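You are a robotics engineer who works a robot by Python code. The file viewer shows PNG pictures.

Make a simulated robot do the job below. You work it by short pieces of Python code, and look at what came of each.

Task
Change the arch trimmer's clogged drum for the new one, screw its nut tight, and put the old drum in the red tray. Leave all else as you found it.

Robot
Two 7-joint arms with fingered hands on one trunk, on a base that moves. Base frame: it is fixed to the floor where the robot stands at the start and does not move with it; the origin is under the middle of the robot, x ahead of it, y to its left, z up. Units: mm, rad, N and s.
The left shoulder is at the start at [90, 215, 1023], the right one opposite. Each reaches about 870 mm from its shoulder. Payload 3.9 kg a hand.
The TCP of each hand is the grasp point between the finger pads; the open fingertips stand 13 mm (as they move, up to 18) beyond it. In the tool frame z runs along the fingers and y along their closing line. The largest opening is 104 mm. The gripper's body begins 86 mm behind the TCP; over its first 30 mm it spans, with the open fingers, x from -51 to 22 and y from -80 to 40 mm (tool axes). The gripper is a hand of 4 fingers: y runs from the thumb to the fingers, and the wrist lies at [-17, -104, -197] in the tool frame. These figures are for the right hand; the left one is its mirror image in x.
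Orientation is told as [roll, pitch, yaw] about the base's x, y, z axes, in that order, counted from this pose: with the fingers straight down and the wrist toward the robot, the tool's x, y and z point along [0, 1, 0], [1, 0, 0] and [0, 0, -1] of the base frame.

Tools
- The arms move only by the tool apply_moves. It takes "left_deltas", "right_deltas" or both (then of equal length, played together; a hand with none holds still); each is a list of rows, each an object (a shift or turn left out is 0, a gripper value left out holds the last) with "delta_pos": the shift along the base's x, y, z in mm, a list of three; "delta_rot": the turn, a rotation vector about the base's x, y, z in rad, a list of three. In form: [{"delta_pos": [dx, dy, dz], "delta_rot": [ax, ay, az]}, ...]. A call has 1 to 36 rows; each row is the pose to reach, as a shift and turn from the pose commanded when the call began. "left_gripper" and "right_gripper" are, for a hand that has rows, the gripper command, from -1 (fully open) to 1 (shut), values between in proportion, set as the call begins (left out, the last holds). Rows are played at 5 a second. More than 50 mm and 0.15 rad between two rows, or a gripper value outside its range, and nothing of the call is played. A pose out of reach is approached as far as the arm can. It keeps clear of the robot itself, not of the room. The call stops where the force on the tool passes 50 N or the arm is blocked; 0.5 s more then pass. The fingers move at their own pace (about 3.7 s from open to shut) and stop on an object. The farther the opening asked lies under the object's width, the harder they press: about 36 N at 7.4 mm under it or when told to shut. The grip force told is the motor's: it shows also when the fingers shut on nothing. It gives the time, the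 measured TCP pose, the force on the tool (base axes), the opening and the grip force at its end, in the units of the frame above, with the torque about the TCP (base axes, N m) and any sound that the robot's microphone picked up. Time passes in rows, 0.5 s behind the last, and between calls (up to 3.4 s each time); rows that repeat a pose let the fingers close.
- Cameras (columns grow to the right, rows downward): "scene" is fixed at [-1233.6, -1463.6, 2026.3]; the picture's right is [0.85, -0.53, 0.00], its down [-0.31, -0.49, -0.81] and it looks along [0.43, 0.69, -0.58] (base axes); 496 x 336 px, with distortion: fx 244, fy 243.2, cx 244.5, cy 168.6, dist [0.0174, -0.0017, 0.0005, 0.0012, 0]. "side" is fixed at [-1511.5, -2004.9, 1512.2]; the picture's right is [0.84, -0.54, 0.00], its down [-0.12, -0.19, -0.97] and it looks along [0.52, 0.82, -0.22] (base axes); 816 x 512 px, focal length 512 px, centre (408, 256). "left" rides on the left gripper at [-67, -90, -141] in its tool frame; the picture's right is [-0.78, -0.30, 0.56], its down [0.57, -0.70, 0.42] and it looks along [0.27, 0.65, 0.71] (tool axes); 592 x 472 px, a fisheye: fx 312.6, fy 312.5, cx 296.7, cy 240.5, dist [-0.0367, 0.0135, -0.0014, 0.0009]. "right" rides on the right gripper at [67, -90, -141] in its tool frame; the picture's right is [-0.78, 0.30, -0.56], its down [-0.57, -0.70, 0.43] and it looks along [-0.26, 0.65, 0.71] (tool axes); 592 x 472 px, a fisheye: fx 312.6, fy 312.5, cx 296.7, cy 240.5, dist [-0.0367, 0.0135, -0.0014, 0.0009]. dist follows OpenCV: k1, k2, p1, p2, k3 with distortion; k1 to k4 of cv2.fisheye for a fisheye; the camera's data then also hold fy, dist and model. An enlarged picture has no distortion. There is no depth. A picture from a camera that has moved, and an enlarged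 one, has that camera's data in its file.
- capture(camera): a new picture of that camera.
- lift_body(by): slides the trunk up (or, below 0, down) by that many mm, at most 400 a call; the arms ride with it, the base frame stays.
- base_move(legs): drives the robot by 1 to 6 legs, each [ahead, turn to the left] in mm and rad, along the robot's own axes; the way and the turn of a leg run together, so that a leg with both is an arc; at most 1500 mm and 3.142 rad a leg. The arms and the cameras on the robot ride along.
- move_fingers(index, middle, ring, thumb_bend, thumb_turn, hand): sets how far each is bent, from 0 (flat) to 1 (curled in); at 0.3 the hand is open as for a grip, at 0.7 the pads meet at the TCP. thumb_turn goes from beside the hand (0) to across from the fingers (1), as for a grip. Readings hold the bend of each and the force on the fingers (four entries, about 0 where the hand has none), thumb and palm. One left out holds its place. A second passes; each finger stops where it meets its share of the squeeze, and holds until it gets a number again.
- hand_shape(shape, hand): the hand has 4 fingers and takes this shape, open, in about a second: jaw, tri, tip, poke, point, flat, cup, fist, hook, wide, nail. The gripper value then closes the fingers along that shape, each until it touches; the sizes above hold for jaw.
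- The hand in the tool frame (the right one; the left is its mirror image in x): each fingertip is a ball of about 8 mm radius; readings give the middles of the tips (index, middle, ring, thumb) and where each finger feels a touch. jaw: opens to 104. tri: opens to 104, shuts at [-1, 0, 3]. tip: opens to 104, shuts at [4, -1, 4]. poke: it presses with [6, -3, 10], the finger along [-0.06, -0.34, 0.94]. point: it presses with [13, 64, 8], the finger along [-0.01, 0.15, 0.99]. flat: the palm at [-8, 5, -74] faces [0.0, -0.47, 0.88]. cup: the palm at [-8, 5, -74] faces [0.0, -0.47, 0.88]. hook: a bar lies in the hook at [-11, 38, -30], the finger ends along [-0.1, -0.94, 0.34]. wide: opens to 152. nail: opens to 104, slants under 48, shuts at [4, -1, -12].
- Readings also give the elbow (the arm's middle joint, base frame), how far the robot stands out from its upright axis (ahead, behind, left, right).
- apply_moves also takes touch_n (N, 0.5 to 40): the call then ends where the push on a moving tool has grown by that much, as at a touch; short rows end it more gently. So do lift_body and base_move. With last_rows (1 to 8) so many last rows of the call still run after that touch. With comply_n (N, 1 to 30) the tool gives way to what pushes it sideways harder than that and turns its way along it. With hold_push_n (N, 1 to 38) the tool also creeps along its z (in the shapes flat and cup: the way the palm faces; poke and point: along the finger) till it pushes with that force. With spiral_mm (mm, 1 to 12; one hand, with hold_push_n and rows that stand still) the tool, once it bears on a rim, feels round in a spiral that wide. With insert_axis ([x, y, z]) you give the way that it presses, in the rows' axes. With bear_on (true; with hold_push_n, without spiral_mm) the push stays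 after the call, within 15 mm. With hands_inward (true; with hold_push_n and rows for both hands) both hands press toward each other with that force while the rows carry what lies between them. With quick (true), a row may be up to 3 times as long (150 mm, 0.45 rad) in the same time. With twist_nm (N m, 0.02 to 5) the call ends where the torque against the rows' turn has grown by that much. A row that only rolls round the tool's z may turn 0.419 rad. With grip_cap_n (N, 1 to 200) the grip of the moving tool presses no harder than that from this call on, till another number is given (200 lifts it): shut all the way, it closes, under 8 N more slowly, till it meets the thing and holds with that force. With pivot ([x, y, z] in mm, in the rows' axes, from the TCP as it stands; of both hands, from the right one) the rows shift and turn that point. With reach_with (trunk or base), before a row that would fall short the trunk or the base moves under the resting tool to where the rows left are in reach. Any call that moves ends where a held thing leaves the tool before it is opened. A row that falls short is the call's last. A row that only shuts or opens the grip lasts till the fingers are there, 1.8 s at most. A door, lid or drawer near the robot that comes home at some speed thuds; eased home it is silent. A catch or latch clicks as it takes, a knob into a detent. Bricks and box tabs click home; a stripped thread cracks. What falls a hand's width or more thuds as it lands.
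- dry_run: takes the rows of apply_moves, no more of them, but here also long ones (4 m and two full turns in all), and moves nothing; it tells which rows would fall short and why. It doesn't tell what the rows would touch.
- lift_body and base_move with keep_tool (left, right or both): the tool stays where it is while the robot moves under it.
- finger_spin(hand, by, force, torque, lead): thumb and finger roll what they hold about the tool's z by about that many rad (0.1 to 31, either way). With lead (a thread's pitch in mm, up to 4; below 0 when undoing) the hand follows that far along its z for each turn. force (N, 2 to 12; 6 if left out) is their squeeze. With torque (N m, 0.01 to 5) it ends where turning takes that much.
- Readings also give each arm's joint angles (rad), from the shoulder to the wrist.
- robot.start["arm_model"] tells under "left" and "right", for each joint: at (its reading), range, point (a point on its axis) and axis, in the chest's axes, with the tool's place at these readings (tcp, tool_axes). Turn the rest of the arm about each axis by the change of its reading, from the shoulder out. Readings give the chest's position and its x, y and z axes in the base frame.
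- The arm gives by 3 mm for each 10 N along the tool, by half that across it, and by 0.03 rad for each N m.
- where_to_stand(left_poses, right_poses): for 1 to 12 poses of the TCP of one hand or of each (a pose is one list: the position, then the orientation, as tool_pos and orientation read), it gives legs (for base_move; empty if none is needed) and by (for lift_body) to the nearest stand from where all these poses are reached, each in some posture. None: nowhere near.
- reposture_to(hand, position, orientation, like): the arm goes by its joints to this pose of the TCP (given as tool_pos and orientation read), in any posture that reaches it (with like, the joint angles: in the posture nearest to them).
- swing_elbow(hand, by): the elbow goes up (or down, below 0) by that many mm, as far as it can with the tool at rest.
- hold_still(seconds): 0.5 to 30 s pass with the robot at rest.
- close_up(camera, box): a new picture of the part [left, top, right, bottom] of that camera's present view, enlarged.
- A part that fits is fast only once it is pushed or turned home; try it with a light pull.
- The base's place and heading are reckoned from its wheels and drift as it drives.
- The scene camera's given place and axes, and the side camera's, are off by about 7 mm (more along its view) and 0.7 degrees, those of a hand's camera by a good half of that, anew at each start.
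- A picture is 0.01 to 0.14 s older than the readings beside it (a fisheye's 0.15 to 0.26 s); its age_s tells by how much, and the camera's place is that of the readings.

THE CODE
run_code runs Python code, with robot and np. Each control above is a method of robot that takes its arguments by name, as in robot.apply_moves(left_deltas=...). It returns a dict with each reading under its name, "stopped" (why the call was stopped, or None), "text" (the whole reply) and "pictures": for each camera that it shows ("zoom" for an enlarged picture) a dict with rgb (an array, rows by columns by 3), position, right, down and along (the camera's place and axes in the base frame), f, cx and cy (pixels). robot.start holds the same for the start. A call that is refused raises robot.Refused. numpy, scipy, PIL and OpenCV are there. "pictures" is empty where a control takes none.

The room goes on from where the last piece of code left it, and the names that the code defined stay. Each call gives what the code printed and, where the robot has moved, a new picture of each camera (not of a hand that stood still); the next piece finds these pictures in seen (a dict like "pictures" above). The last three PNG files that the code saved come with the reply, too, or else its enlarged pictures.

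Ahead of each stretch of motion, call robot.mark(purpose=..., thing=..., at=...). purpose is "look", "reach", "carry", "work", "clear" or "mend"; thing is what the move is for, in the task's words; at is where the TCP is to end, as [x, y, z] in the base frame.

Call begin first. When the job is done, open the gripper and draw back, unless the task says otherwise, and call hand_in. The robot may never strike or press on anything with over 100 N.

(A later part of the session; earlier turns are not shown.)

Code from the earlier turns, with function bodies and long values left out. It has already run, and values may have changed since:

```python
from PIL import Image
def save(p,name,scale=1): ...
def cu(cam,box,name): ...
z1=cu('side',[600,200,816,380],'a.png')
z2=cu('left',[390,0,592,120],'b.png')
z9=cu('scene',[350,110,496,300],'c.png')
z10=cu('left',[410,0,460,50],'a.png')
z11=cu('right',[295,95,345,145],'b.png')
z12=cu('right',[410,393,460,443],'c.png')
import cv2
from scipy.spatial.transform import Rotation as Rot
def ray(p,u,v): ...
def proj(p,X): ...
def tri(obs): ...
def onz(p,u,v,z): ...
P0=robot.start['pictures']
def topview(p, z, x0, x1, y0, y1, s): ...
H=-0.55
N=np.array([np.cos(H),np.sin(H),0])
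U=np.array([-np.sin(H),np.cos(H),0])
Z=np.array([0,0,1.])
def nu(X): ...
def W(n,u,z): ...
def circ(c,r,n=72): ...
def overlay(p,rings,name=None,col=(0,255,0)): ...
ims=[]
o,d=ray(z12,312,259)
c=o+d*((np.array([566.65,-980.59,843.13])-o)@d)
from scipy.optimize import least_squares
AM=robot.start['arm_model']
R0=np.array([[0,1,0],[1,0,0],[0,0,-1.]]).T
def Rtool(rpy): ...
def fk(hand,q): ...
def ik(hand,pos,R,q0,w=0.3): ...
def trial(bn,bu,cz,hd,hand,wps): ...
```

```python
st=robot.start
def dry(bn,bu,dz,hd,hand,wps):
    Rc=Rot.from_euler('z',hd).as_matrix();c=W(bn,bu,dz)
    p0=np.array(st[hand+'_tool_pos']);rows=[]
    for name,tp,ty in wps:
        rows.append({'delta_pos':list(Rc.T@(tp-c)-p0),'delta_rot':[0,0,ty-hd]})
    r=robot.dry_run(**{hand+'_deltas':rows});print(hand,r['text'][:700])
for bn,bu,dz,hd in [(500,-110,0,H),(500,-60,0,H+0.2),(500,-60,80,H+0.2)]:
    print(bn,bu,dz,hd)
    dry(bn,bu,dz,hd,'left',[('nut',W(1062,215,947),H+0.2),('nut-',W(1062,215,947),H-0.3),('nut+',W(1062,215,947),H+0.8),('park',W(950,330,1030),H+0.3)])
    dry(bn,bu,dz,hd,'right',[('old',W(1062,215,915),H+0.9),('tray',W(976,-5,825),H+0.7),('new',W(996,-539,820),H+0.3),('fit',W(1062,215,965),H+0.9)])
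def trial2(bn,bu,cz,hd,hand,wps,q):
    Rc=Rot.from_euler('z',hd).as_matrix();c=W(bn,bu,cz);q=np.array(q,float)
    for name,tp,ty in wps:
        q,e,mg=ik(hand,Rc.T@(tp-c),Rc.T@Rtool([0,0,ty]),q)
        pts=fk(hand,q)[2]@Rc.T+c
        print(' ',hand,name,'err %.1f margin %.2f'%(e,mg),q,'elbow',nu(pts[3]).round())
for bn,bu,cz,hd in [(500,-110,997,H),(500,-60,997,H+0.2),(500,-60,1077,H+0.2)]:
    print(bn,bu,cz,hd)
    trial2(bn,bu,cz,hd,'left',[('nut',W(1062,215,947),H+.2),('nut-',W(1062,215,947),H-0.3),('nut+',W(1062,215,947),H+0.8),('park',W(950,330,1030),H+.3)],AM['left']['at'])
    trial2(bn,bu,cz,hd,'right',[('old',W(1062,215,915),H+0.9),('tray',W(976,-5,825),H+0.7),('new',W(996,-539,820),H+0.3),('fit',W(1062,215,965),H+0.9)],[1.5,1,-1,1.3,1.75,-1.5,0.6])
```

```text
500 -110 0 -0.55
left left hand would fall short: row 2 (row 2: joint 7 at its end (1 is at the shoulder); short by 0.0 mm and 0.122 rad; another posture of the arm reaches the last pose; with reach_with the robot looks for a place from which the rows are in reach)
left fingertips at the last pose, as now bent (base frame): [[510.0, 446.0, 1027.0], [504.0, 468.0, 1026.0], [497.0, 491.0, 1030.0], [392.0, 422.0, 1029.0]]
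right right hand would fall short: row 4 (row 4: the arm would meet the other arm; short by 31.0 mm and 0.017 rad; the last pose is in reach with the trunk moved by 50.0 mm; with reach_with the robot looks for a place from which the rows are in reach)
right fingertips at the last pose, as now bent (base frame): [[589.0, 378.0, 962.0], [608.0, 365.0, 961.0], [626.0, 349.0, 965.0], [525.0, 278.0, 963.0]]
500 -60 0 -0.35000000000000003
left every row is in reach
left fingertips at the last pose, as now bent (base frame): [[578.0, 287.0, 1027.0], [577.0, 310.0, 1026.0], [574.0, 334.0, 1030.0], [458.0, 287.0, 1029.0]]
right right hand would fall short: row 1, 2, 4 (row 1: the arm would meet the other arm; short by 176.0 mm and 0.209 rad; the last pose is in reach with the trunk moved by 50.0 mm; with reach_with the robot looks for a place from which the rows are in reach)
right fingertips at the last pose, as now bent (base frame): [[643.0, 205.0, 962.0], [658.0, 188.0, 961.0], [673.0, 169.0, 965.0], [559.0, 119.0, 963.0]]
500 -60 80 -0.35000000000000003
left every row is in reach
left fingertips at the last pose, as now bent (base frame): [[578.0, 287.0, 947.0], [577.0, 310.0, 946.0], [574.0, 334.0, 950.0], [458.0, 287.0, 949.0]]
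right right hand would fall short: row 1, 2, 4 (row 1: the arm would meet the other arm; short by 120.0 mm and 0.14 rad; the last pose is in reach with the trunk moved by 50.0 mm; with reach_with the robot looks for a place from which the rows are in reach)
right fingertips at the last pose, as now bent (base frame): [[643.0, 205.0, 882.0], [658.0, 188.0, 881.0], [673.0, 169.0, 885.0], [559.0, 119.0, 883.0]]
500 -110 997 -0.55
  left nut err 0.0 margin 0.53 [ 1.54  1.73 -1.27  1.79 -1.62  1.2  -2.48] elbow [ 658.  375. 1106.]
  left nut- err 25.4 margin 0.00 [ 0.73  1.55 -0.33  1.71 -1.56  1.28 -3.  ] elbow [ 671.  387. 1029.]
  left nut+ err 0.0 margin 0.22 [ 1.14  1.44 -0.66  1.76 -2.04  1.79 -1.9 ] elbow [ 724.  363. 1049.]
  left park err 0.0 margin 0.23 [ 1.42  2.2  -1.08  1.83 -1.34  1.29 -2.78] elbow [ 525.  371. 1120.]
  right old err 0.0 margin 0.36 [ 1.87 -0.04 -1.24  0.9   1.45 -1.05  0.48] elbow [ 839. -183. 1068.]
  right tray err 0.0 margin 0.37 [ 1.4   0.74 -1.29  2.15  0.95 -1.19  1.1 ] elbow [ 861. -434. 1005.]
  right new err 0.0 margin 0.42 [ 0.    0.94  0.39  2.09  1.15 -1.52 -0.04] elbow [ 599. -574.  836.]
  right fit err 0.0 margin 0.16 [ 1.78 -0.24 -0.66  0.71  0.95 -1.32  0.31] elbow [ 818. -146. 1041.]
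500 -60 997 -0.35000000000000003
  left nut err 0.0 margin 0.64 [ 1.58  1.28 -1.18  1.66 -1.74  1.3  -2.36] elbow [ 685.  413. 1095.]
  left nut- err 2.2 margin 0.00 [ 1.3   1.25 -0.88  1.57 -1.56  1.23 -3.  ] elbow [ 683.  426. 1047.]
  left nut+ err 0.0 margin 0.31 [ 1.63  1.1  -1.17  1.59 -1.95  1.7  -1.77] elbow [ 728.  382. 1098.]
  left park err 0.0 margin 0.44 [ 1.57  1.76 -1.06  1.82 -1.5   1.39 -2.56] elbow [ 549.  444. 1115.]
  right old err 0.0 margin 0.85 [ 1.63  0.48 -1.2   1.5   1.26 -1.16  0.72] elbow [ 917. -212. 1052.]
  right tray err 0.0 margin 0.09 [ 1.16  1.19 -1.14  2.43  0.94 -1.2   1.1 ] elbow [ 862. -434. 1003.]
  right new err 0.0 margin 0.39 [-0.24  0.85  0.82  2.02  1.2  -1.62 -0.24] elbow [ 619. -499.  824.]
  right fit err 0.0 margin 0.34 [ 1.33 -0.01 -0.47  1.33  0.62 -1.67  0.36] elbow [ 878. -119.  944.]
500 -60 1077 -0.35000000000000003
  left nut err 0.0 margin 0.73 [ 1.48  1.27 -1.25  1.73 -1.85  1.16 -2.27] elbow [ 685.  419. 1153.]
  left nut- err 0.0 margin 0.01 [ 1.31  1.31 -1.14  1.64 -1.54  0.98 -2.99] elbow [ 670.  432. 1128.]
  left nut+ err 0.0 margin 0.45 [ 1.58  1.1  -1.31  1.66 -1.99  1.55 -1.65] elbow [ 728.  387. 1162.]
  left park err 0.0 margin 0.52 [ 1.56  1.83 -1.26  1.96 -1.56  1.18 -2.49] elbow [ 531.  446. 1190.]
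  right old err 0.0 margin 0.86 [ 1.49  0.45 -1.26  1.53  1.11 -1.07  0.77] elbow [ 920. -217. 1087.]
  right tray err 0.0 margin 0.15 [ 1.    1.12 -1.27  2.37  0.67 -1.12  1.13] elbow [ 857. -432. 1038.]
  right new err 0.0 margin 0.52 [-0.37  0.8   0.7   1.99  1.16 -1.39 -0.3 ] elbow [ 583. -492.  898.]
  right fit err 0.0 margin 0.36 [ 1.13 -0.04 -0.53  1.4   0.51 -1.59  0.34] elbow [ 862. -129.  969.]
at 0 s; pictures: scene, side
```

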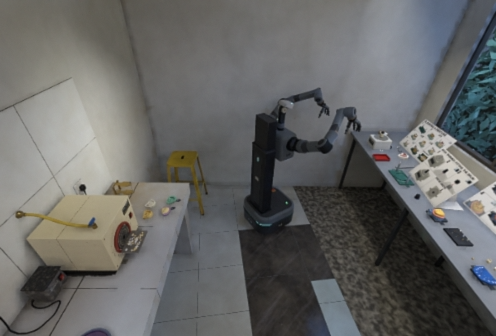

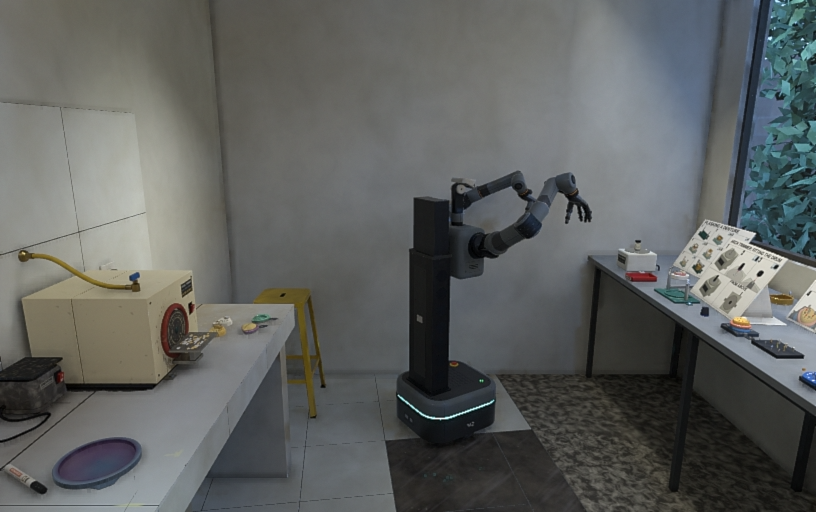

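```python
bn,bu,hd=470,-110,H+0.15
trial2(bn,bu,997,hd,'left',[('nut',W(1062,215,947),H+.4),('nut-',W(1062,215,947),H-0.2),('nut+',W(1062,215,947),H+1.0),('park',W(1020,380,1020),H+.3)],AM['left']['at'])
trial2(bn,bu,997,hd,'right',[('old',W(1062,215,915),H+0.9),('tray',W(976,-5,825),H+0.8),('new',W(996,-539,820),H+0.3),('fit',W(1062,215,980),H+0.9)],[1.5,1,-1,1.3,1.75,-1.5,0.6])
def drive_end(legs,x=-1.5,y=0.7,h=0):
    for s,t in legs:
        if abs(t)<1e-6: x+=s*np.cos(h);y+=s*np.sin(h)
        else: x+=s/t*(np.sin(h+t)-np.sin(h));y+=-s/t*(np.cos(h+t)-np.cos(h));h+=t
    return np.array([x,y,h])
T=W(bn,bu,0)
s=least_squares(lambda v:drive_end([[90,v[0]],[v[1],hd-v[0]]])[:2]-T[:2],[-1.1,430])
legs=[[90,float(s.x[0])],[float(s.x[1]),float(hd-s.x[0])]];print(legs,T)
def show(r,hands=('left','right')):
    print('stopped:',r.get('stopped'),'| t',r.get('time'))
    for h in hands:
        print(h,'pos',r[h+'_tool_pos'],'ori',r[h+'_orientation'],'F',r[h+'_force'],'T',r[h+'_wrist_torque'],'w',r[h+'_grip_width'],'ff',r[h+'_finger forces'])
Rc=Rot.from_euler('z',hd).as_matrix()
robot.mark(purpose='reach',thing="arch trimmer's nut",at=[float(v) for v in T+Rc@np.array([607,26,1066])])
r=robot.base_move(legs=legs);print(r['text'])
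```

```text
left nut err 0.0 margin 0.67 [ 1.58  1.33 -1.22  1.55 -1.79  1.34 -2.28] elbow [ 666.  360. 1098.]
  left nut- err 8.7 margin 0.00 [ 1.29  1.33 -0.91  1.49 -1.56  1.2  -3.  ] elbow [ 656.  376. 1053.]
  left nut+ err 0.0 margin 0.28 [ 1.64  1.14 -1.23  1.44 -1.98  1.72 -1.73] elbow [ 711.  328. 1100.]
  left park err 0.0 margin 0.13 [ 1.47  1.58 -1.06  1.32 -1.55  1.32 -2.88] elbow [ 595.  389. 1098.]
  right old err 0.0 margin 0.57 [ 1.76  0.17 -1.24  1.02  1.38 -1.08  0.52] elbow [ 852. -189. 1062.]
  right tray err 0.0 margin 0.33 [ 1.32  0.96 -1.24  2.18  1.01 -1.12  0.97] elbow [ 854. -438. 1007.]
  right new err 0.0 margin 0.45 [-0.12  0.9   0.59  2.06  1.14 -1.56 -0.08] elbow [ 604. -556.  830.]
  right fit err 0.0 margin 0.27 [ 1.66 -0.13 -0.5   0.79  0.77 -1.43  0.27] elbow [ 821. -132. 1026.]
[[90, -1.2268227494650248], [412.85134817129983, 0.8268227494650248]] [ 343.19 -339.44    0.  ]
time: 5.7
left_tool_pos: [947.3, -517.2, 1068.7]
left_orientation: [0.003, -0.002, -0.356]
left_force: [0.0, 0.4, 1.9]
left_wrist_torque: [0.0, -0.06, -0.03]
left_grip_width: 103.9
left_finger_force: 0.0
left_shape: jaw
left_bend: [0.3, 0.3, 0.3, 0.3, 0.98]
left_finger forces: [0.0, 0.1, 0.0, 0.0, 0.0, 0.0]
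left_fingertips: [[-11.3, 59.0, 2.6], [11.0, 59.8, 3.6], [35.6, 59.5, 0.4], [-0.5, -60.4, 0.4]]
left_joint angles: [1.861, 0.871, -1.115, 1.306, -1.751, 1.567, -2.309]
left_elbow: [793.7, -151.1, 1146.1]
right_tool_pos: [673.1, -857.2, 1116.0]
right_orientation: [0.002, -0.003, -0.355]
right_force: [-0.4, 0.3, 0.0]
right_wrist_torque: [-0.02, -0.05, 0.0]
right_grip_width: 103.6
right_finger_force: 0.0
right_shape: jaw
right_bend: [0.3, 0.3, 0.3, 0.3, 0.98]
right_finger forces: [0.0, 0.1, 0.0, 0.0, 0.1, 0.0]
right_fingertips: [[11.5, 58.5, 2.5], [-10.7, 59.5, 3.5], [-34.2, 59.3, -0.2], [0.3, -59.9, 0.0]]
right_joint angles: [0.916, 2.084, -0.276, 1.948, 1.984, -1.403, 0.468]
right_elbow: [266.6, -799.3, 1139.9]
trunk travel left (down, up): [-451.0, 489.0]
robot x, y, heading: [374.7, -333.2, -0.357]
stands out: [681.0, 244.0, 389.0, 555.0]
chest position: [371.0, -333.0, 998.3]
chest axes: [[0.9379, -0.347, 0.0019], [0.347, 0.9379, 0.001], [-0.0021, -0.0003, 1.0]]
at 6 s; pictures: scene, right, left, side
```

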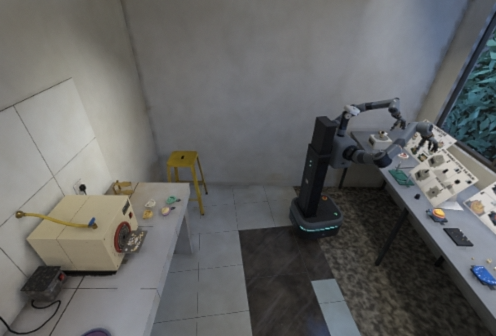

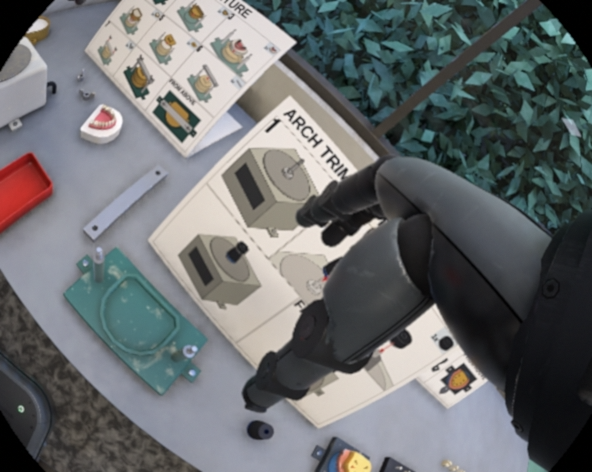

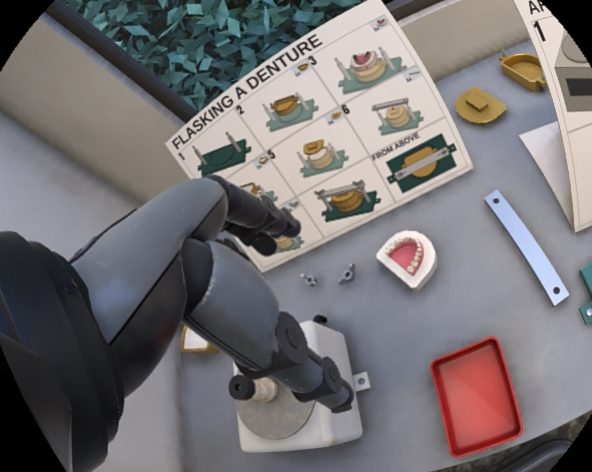

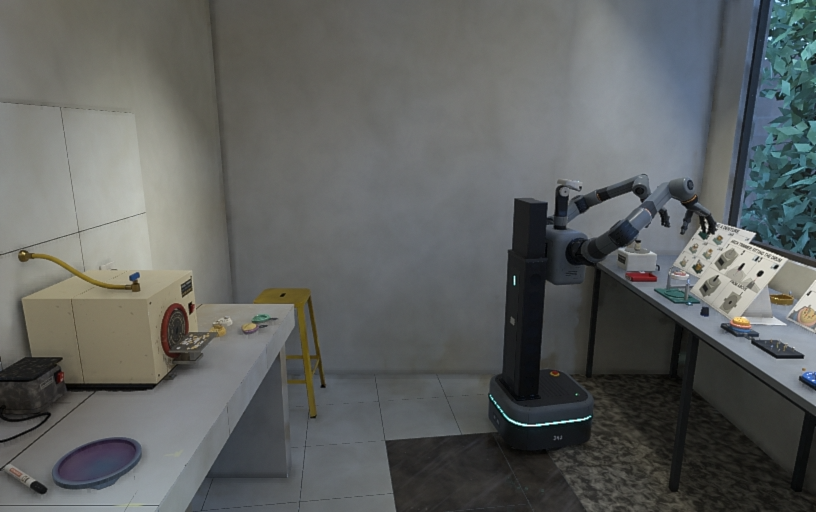

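```python
r1=r;S1=dict(seen)
def zoom(cam,box): return robot.close_up(camera=cam,box=[int(b) for b in box])['pictures']['zoom']
def tiles(cam,boxes): return [zoom(cam,b) for b in boxes]
a1=cu('left',[215,362,295,422],'a.png')
a2=cu('right',[235,405,285,455],'b.png')
a3=cu('right',[250,140,320,210],'c.png')
VIEWS=[]
def addview(cam,r,boxes):
    VIEWS.append(dict(cam=cam,pos=np.array(r[cam+'_tool_pos']),ori=np.array(r[cam+'_orientation']),tiles=tiles(cam,boxes)))
addview('left',r1,[[x,y,x+130,y+130] for x,y in [(180,60),(300,10),(300,120),(400,90),(280,220),(380,200),(460,180),(420,330),(210,340),(310,330),(450,20)]])
addview('right',r1,[[x,y,x+130,y+130] for x,y in [(0,20),(80,0),(170,0),(0,130),(100,110),(200,100),(60,240),(160,220),(140,320),(230,340)]])
print(nu(onz(S1['left'],240,387,953)),nu(onz(S1['right'],266,431,838)))
print(robot.close_up(camera='left',box=[215,362,295,422]).keys())
```

```text
[1066.28  212.04  953.  ] [1008.08 -543.28  838.  ]
dict_keys(['stopped', 'text', '6.25 times; it has an f, cx and cy of its own', 'pictures'])
at 6 s; pictures: a.png, b.png, c.png
```

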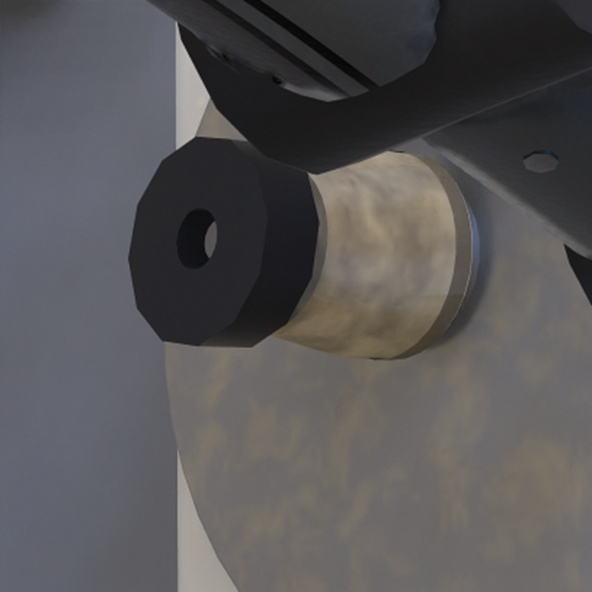

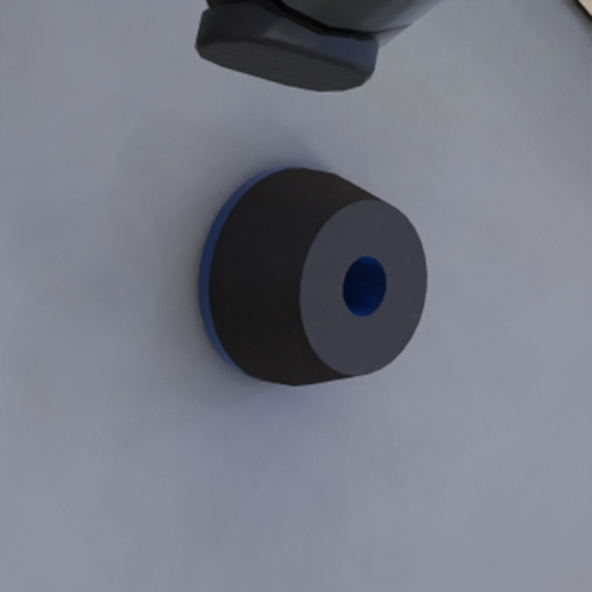

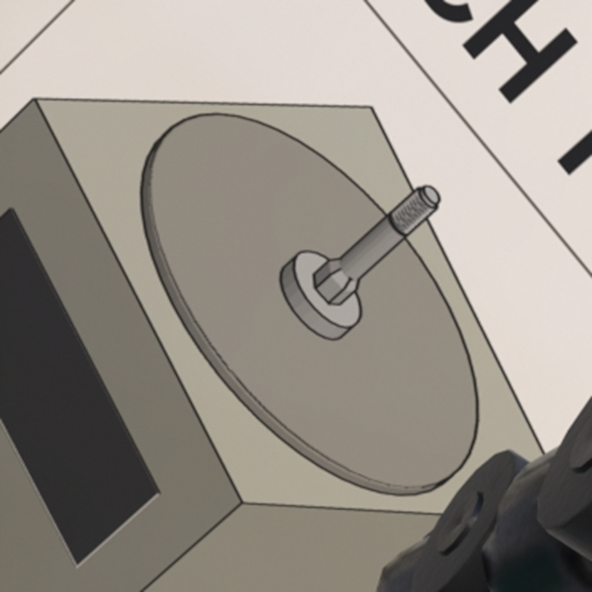

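```python
a4=cu('right',[278,158,306,186],'a.png')
im=Image.fromarray(a4['rgb']).crop((200,180,420,400)).resize((880,880),Image.BICUBIC);im.save('a.png')
a5=cu('right',[295,255,345,305],'b.png')
a6=cu('right',[360,320,420,380],'c.png')
```

```text
at 6 s; pictures: a.png, b.png, c.png
```

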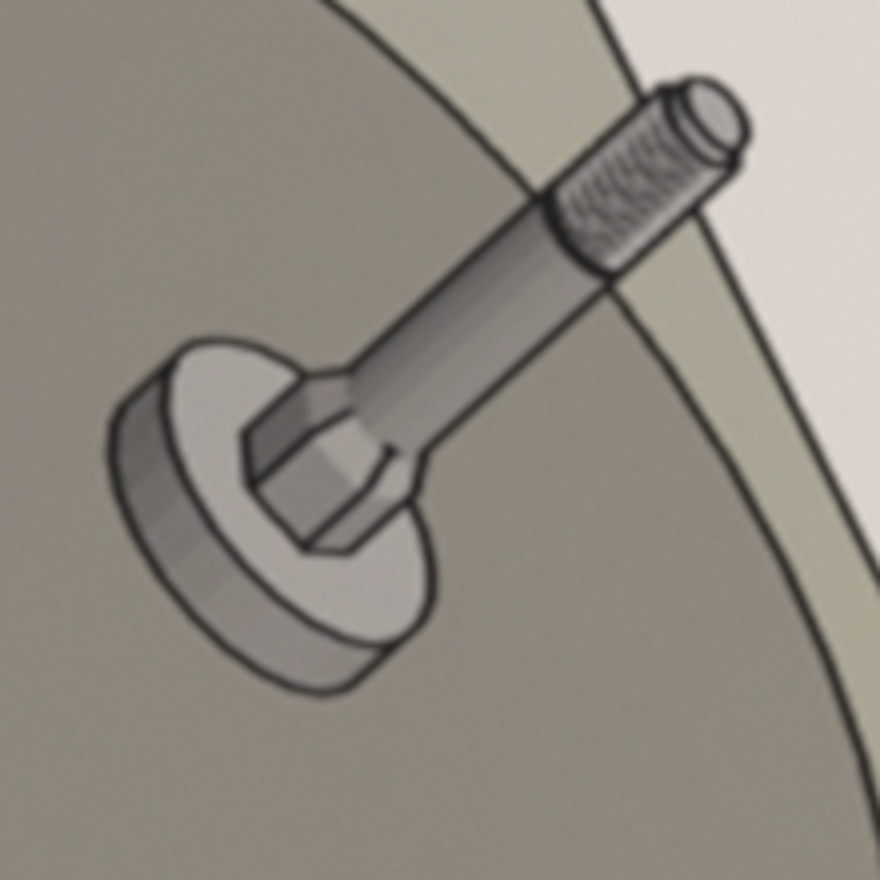

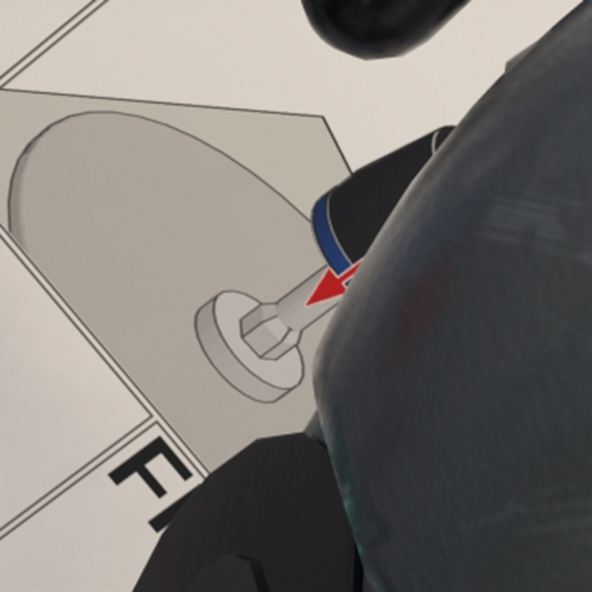

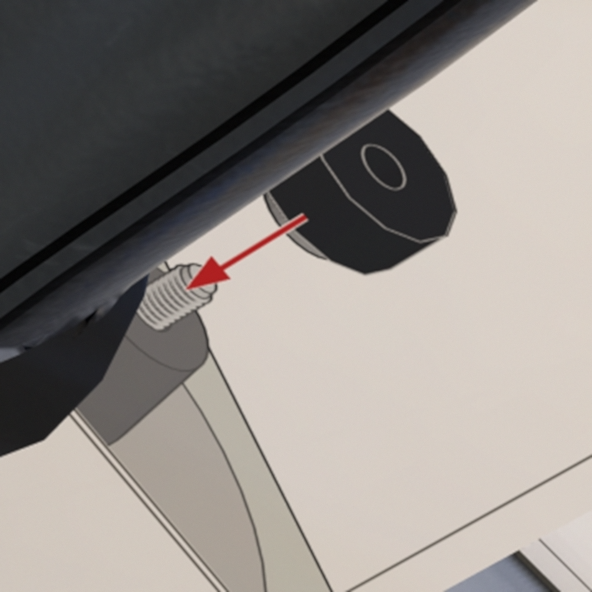

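```python
from scipy.interpolate import PchipInterpolator
last=r1
def pose(hand,r=None):
    r=r or last
    return np.array(r[hand+'_tool_pos'],float),np.array(r[hand+'_orientation'],float)
def path(hand,wps,n=None,step=38,rstep=0.11,start=None):
    p0,o0=start if start is not None else pose(hand)
    Ri=Rot.from_euler('xyz',o0).inv()
    K=[np.zeros(6)]
    for p,o in wps:
        if o is None: rv=K[-1][3:]
        else:
            o=[0,0,o] if np.isscalar(o) else o
            rv=(Rot.from_euler('xyz',o)*Ri).as_rotvec()
        K.append(np.r_[np.array(p,float)-p0,rv])
    K=np.array(K);d=np.diff(K,axis=0)
    L=np.r_[0,np.cumsum(np.maximum(np.maximum(np.linalg.norm(d[:,:3],axis=1)/step,np.linalg.norm(d[:,3:],axis=1)/rstep),1e-3))]
    f=PchipInterpolator(L,K)
    if n is None: n=max(2,int(np.ceil(L[-1]*1.3))+1)
    t=np.linspace(0,1,n+1)[1:];s=0.5*t+0.5*(3*t*t-2*t**3)
    return [{'delta_pos':[float(x) for x in v[:3]],'delta_rot':[float(x) for x in v[3:]]} for v in f(s*L[-1])]
def do(**kw):
    global last
    last=robot.apply_moves(**kw)
    show(last,[h for h in('left','right') if h+'_deltas' in kw])
    for l in last['text'].split('\n'):
        if not l.startswith(('left_','right_','time','trunk','robot x','stands','chest')): print('  >',l)
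    return last
def G(w): return float(np.clip(1-2*w/104,-1,1))
def mark(purpose,thing,at): robot.mark(purpose=purpose,thing=thing,at=[float(v) for v in at])
NUT=W(1065,213,953)
YL=-0.10
mark('reach',"arch trimmer's nut",NUT+32*Z)
last=robot.hand_shape(shape='tip',hand='left')
r2=do(left_deltas=path('left',[(W(1066,160,1035),-0.16),(NUT+32*Z,YL)]),left_gripper=G(58))
print(r2['left_fingertips'],r2['left_joint angles'],nu(r2['left_elbow']))
```

```text
stopped: None | t 8.7
left pos [1018.6, -375.6, 986.2] ori [-0.006, 0.001, -0.099] F [-1.1, 0.0, -0.9] T [0.03, 0.02, 0.0] w 61.9 ff [0.0, 0.0, 0.0, 0.1, 0.0, 0.0]
  > left joints allow a turn about the tool's z of: [0.524, -1.745]
[[-9.2, 35.0, 5.3], [11.6, -3.7, -45.7], [30.3, -7.4, -53.7], [0.1, -38.0, 3.3]] [1.642, 1.23, -1.152, 1.55, -1.808, 1.475, -2.206] [ 688.37  374.89 1105.8 ]
at 9 s; pictures: scene, left, side
```

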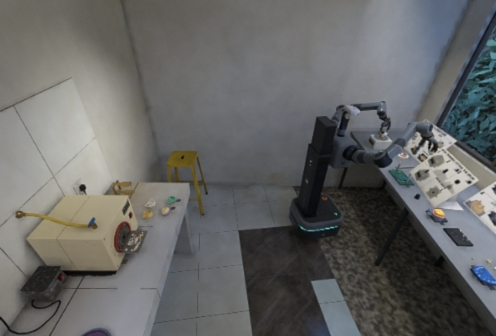

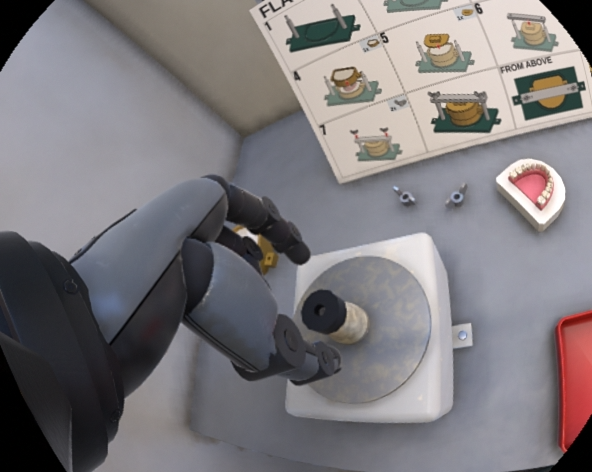

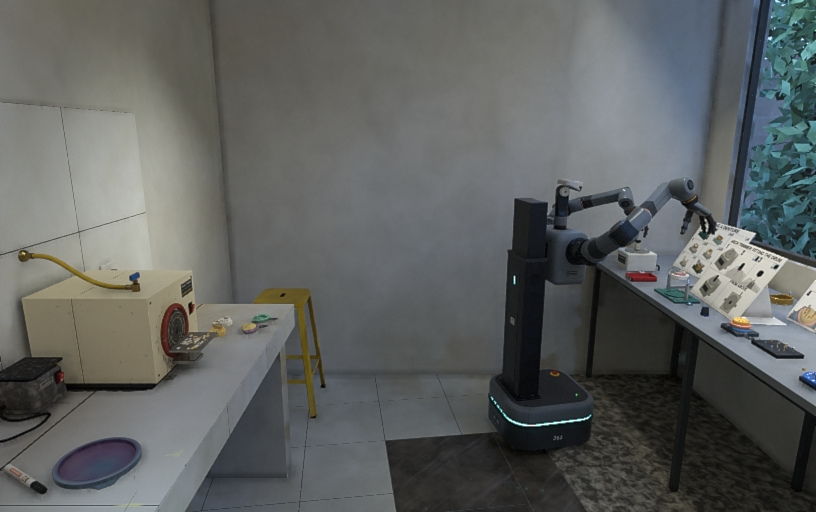

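```python
S2=dict(seen)
b1=cu('left',[270,230,400,390],'a.png')
b2=cu('side',[624,226,652,254],'b.png')
b3=cu('left',[295,280,370,350],'c.png')
addview('left',r2,[[x,y,x+130,y+130] for x,y in [(260,0),(360,0),(460,0),(310,90),(400,90),(462,120),(390,270),(462,300)]])
def tips(hand,r=None):
    r=r or last;p,o=pose(hand,r);return p+np.array(r[hand+'_fingertips'])@Rtool(o).T
def ball(p,c,rad=8):
    d=c-p['position'];d/=np.linalg.norm(d);a=np.cross(d,Z);a/=np.linalg.norm(a);b=np.cross(d,a)
    t=np.linspace(0,2*np.pi,49);return c+rad*(np.outer(np.cos(t),a)+np.outer(np.sin(t),b))
tp=tips('left');print(tp)
overlay(b1,[ball(b1,tp[0]),ball(b1,tp[3])],'a.png')
overlay(b2,[ball(b2,tp[0]),ball(b2,tp[3]),circ(NUT,15)],'b.png');
```

```text
[[1052.51 -388.25  980.92]
 [1016.14 -363.42 1031.83]
 [1014.32 -344.4  1039.72]
 [ 980.79 -371.76  982.94]]
at 9 s; pictures: c.png, a.png, b.png
```

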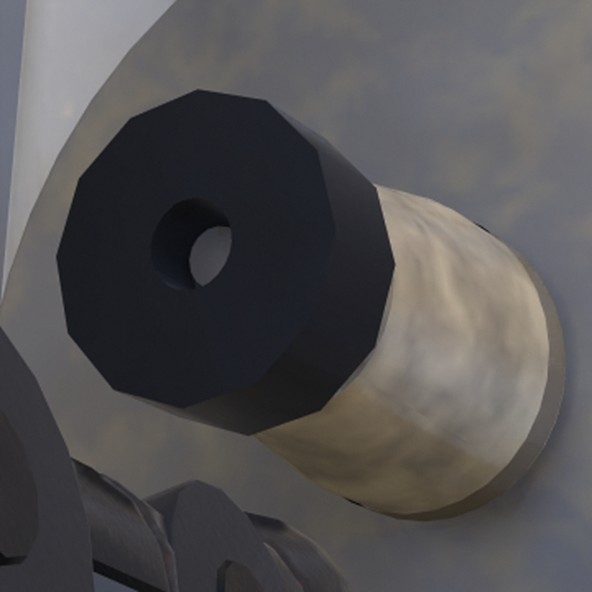

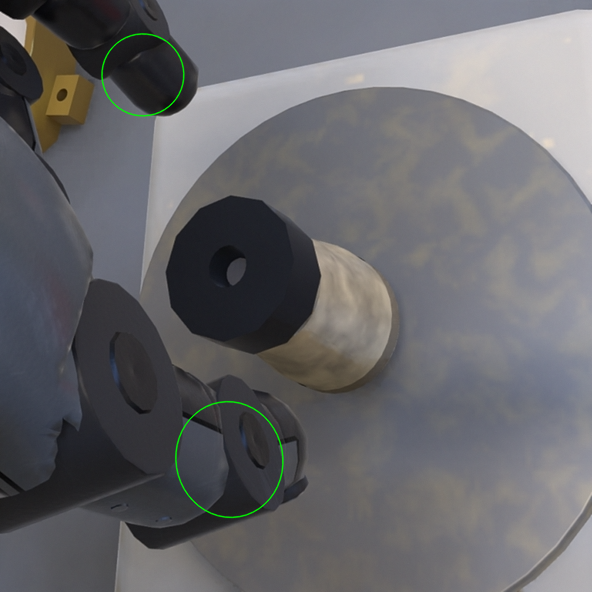

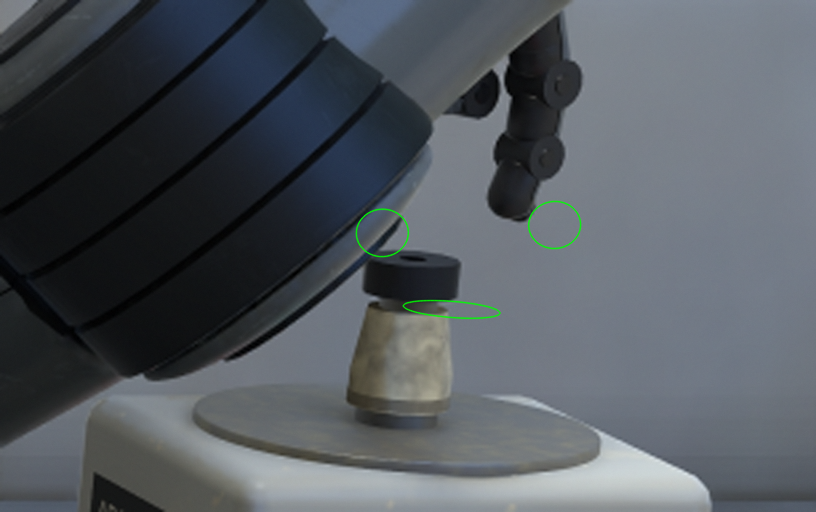

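```python
print('nut',tri([(a1,197,239),(b3,191.5,244.5)]))
sift=cv2.SIFT_create(contrastThreshold=0.02)
def feats(v):
    if 'f' in v: return v['f']
    D=[];Rr=[]
    for t in v['tiles']:
        k,d=sift.detectAndCompute(cv2.cvtColor(t['rgb'].astype(np.uint8),cv2.COLOR_RGB2GRAY),None)
        if d is None: continue
        D.append(d);Rr+= [ray(t,*kk.pt)[1] for kk in k]
    v['f']=(np.vstack(D),np.array(Rr),np.array(v['tiles'][0]['position']));return v['f']
def match(v,w):
    Da,Ra,oa=feats(v);Db,Rb,ob=feats(w)
    out=[]
    for ms in cv2.BFMatcher().knnMatch(Da,Db,k=4):
        m=ms[0];others=[x for x in ms[1:] if Rb[x.trainIdx]@Rb[m.trainIdx]<np.cos(0.004)]
        if others and m.distance>0.75*others[0].distance: continue
        a,b=Ra[m.queryIdx],Rb[m.trainIdx];n=np.cross(a,b);s=np.linalg.norm(n)
        if s<0.05: continue
        n/=s;gap=(ob-oa)@n
        ta=np.cross(ob-oa,b)@n/s;X=oa+ta*a
        if abs(gap)<15 and 780<X[2]<1120 and ta>120: out.append((a,b,gap,X))
    return out
for i,j in [(0,2),(0,1),(1,2)]:
    M=match(VIEWS[i],VIEWS[j]);g=np.array([m[2] for m in M]);print(i,j,len(M),np.percentile(g,[10,25,50,75,90]))
# nut polygon on a level plane: size against assumed height
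V=[(198,89),(267,100),(318,153),(335,229),(314,311),(255,378),(180,407),(112,390),(67,332),(57,257),(78,179),(130,119)]
for z in (953,957,961):
    Q=np.array([onz(b3,*v,z) for v in V]);c=Q.mean(0);print(z,c,np.linalg.norm(Q-c,axis=1).mean(),np.degrees(np.arctan2((Q-c)[:,1],(Q-c)[:,0]))%30)
```

```text
nut (array([1019.7 , -377.16,  957.65]), [1.2, 1.2])
0 2 314 [-1.65 -0.95 -0.03  1.37  2.49]
0 1 392 [2.75 3.48 4.09 5.09 6.45]
1 2 160 [1.93 4.45 5.34 7.12 8.48]
953 [1023.97 -375.78  953.  ] 14.637101983502946 [27.57 27.43 26.95 28.12 29.1  27.76 26.91 27.8  27.77 28.57 28.31 27.94]
957 [1021.64 -377.11  957.  ] 14.29709961454819 [27.57 27.43 26.95 28.12 29.1  27.76 26.91 27.8  27.77 28.57 28.31 27.94]
961 [1019.32 -378.45  961.  ] 13.957097245593403 [27.57 27.43 26.95 28.12 29.1  27.76 26.91 27.8  27.77 28.57 28.31 27.94]
at 9 s; pictures: none, as the robot has not moved
```

```python
MC={}
def bundle(extra=[]):
    pairs=[]
    for i in range(len(VIEWS)):
        for j in range(i+1,len(VIEWS)):
            if (i,j) not in MC: MC[i,j]=match(VIEWS[i],VIEWS[j])
            M=MC[i,j]
            if len(M)>15: pairs.append((i,j,np.array([m[0] for m in M]),np.array([m[1] for m in M]),np.array([m[3] for m in M])))
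    nv=len(VIEWS)
    def corr(x,i):
        v=VIEWS[i];k=0 if v['cam']=='left' else 6;Rt=Rtool(v['ori']);e=x[12+6*i:18+6*i]
        o=feats(v)[2];Re=Rot.from_rotvec(e[3:]).as_matrix()
        return v['pos']+e[:3]+Re@(o+Rt@x[k:k+3]-v['pos']),Re@Rot.from_rotvec(Rt@x[k+3:k+6]).as_matrix()
    sig=np.r_[np.tile([2.5]*3+[0.0045]*3,2),np.tile([0.4]*3+[0.002]*3,nv)]
    def f(x):
        res=[x/sig]
        for i,j,A,B,X in pairs:
            oa,Ra=corr(x,i);ob,Rb=corr(x,j);n=np.cross(A@Ra.T,B@Rb.T);n/=np.linalg.norm(n,axis=1)[:,None]
            g=n@(ob-oa)/0.3
            res.append(np.sign(g)*np.sqrt(np.log1p(g*g)))
        for i,d,pt,s in extra:   # ray d in view i passes the tool-frame point pt
            v=VIEWS[i];k=0 if v['cam']=='left' else 6;Rt=Rtool(v['ori'])
            o=Rt.T@(feats(v)[2]-v['pos'])+x[k:k+3];dd=Rot.from_rotvec(x[k+3:k+6]).apply(Rt.T@d)
            res.append(np.cross(np.array(pt)-o,dd)/s)
        return np.concatenate(res)
    s=least_squares(f,np.zeros(12+6*nv),x_scale=sig)
    cov=np.linalg.inv(s.jac.T@s.jac);sd=np.sqrt(np.diag(cov))
    print('left',s.x[:3],np.degrees(s.x[3:6]),'sd',sd[:3],'| right',s.x[6:9],np.degrees(s.x[9:12]),'sd',sd[6:9],'med res',np.median(abs(s.fun[12+6*nv:])))
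    return s.x,(lambda i:corr(s.x,i))
def fixv(p,cr):
    o,R=cr;q=dict(p);q['position']=o
    for k in('right','down','along'): q[k]=R@np.array(p[k])
    return q
def fix(p,hand,r=None):
    k=0 if hand=='left' else 6;Rt=Rtool(pose(hand,r)[1])
    return fixv(p,(np.array(p['position'])+Rt@CAL[k:k+3],Rot.from_rotvec(Rt@CAL[k+3:k+6]).as_matrix()))
EX=[(2,ray(b1,158,76)[1],r2['left_fingertips'][0],0.8)]
for ex in ([],EX):
    CAL,cr=bundle(ex)
    X,e=tri([(fixv(a1,cr(0)),197,239),(fixv(b3,cr(2)),191.5,244.5)]);
    Q=np.array([onz(fixv(b3,cr(2)),*v,X[2]) for v in V]);print(X,e,np.linalg.norm(Q-Q.mean(0),axis=1).mean())
p=fixv(b1,cr(2))
overlay(p,[ball(p,tp[0]),ball(p,tp[3]),circ(X,14),circ(X-11*Z,14),circ(X-48*Z,15),circ(X-55*Z,58)],'a.png');
```

```text
left [ 6.97 -0.51 -1.88] [-0.4  -0.5   0.53] sd [1.63 1.8  1.86] | right [-1.09  2.21  1.79] [ 0.11 -0.28  0.27] sd [1.95 1.74 1.86] med res 0.5270996283742602
[1029.41 -368.9   948.35] [0.1, 0.1] 15.25334343571077
left [ 5.29 -0.35 -1.3 ] [-0.41 -0.52  0.62] sd [0.88 1.37 1.44] | right [-2.23  2.06  2.17] [ 0.1  -0.3   0.35] sd [1.62 1.56 1.65] med res 0.5286007359855878
[1029.43 -370.86  947.72] [0.1, 0.1] 15.255697554058253
at 9 s; pictures: a.png
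```

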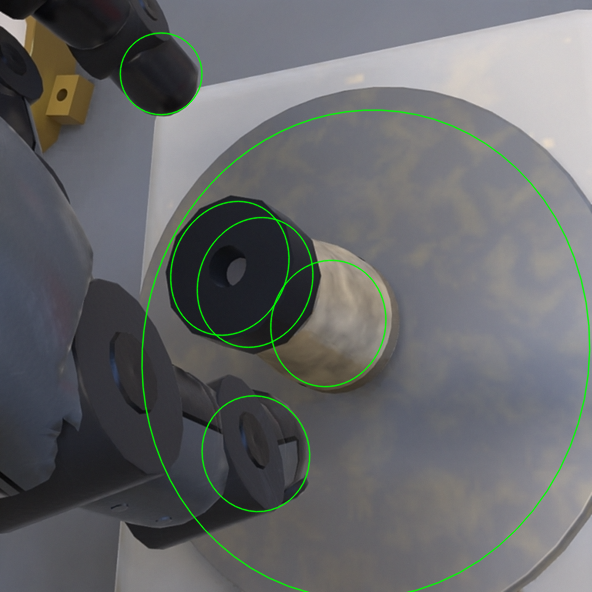

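```python
print(CAL[12:].reshape(-1,6)*[1,1,1,1000,1000,1000])
def shift_to(p,uv,X):
    o,d=ray(p,*uv);q=dict(p);q['position']=o+(X-(o+d*((X-o)@d)));return q
ps=shift_to(b2,(513,197),tp[0]);pl=shift_to(b1,(158,76),tp[0])
print(ps['position']-b2['position'],pl['position']-b1['position'])
print(tri([(ps,413,258),(pl,228,266)]))
o,d=ray(ps,363,275);o,d2=ray(ps,460,280);print('nut width from side',np.linalg.norm(np.cross(d,d2))*np.linalg.norm(NUT-o))
b4=cu('scene',[370,120,394,144],'a.png')
b5=cu('side',[632,230,650,248],'b.png')
Image.fromarray(b5['rgb']).crop((250,140,550,440)).resize((900,900),Image.BICUBIC).save('b.png')
print(b5['cx'],b5['cy'],b5['f'],b2['cx'],b2['cy'],b2['f'])
for v in VIEWS:
    Rt=Rtool(v['ori']);t=v['tiles'][0];print(Rt.T@(t['position']-v['pos']),np.round(Rt.T@t['along']*1000),np.round(Rt.T@t['right']*1000))
```

```text
[[ 0.62 -0.21 -0.41 -0.84  1.71  0.1 ]
 [ 0.03 -0.07 -0.06 -0.72  0.71 -1.18]
 [-0.65  0.28  0.47 -1.22 -2.58 -2.47]]
[  6.13 -12.25  -8.18] [1.37 2.06 1.79]
(array([1021.12, -375.14,  960.85]), [0.9, 0.9])
nut width from side 30.20350566235107
-3320.0 528.0 8196.7 -3272.0 512.0 8196.7
[ -66.12  -88.28 -140.08] [264. 648. 714.] [-777. -296.  556.]
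[  67.58  -90.76 -140.54] [-265.  648.  714.] [-775.  297. -558.]
[ -67.51  -88.68 -138.51] [265. 648. 714.] [-775. -297.  558.]
at 9 s; pictures: a.png, b.png
```

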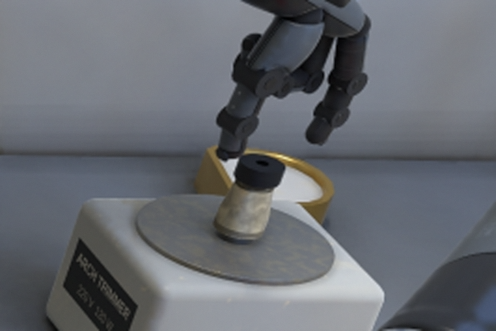

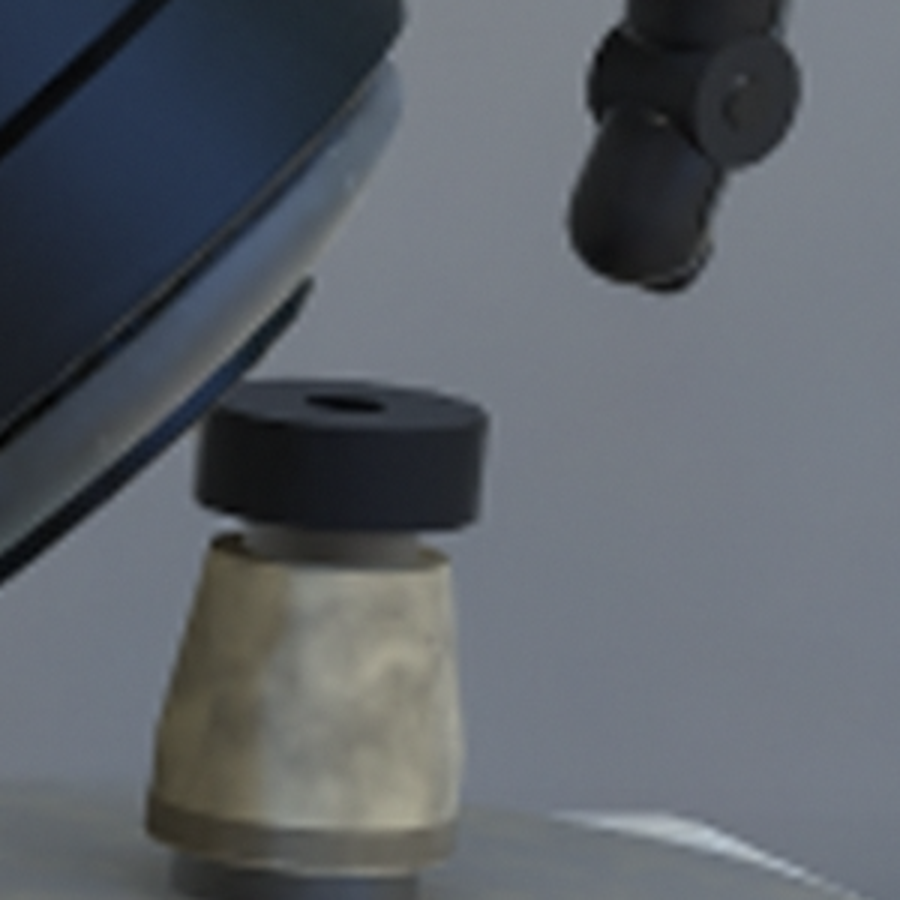

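```python
pc=shift_to(b4,(318,131),tp[0]);print(proj(pc,tp[3]))
print(tri([(ps,413,258),(pl,228,266),(pc,262,163)]),tri([(ps,413,258),(pc,262,163)]))
pl2=shift_to(b1,(252,445),tp[3]);print(tri([(ps,413,258),(pl2,228,266)]))
NUT=np.array([1020.8,-375.2,960.0])
PINL=np.array([-4.2,-1.0,4.5])
tgt=NUT-6*Z-Rtool([0,0,YL])@PINL;print(tgt)
mark('reach',"arch trimmer's nut",tgt)
p0,o0=pose('left')
r3=do(left_deltas=path('left',[(tgt,None)],n=4),left_gripper=G(46),touch_n=5)
c1=cu('left',[250,230,370,370],'a.png')
c2=cu('scene',[372,124,392,144],'b.png')
c3=cu('side',[632,230,650,248],'c.png')
Image.fromarray(c3['rgb']).crop((250,140,550,440)).resize((750,750),Image.BICUBIC).save('c.png')
print(r3['left_fingertips'],tips('left'))
```

```text
[[234.74 144.2 ]]
(array([1021.24, -374.77,  959.95]), [1.0, 1.2, 1.1]) (array([1015.41, -377.39,  961.73]), [0.3, 0.3])
(array([1020.07, -374.53,  960.9 ]), [0.2, 0.2])
[1022.21 -371.12  958.5 ]
stopped: None | t 10.2
left pos [1022.3, -370.9, 957.7] ori [-0.004, 0.001, -0.099] F [-0.4, 1.4, 0.1] T [-0.04, -0.01, 0.03] w 45.3 ff [0.1, 0.1, 0.0, 0.0, 0.0, 0.1]
  > left joints allow a turn about the tool's z of: [0.524, -1.92]
[[-9.5, 29.9, 4.4], [11.0, -3.4, -44.4], [30.3, -7.4, -53.7], [-0.2, -32.3, 2.9]] [[1051.11 -383.33  953.31]
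 [1020.07 -359.45 1002.06]
 [1018.01 -339.81 1011.29]
 [ 990.13 -367.92  954.83]]
at 10 s; pictures: scene, left, side, a.png, b.png, c.png
```

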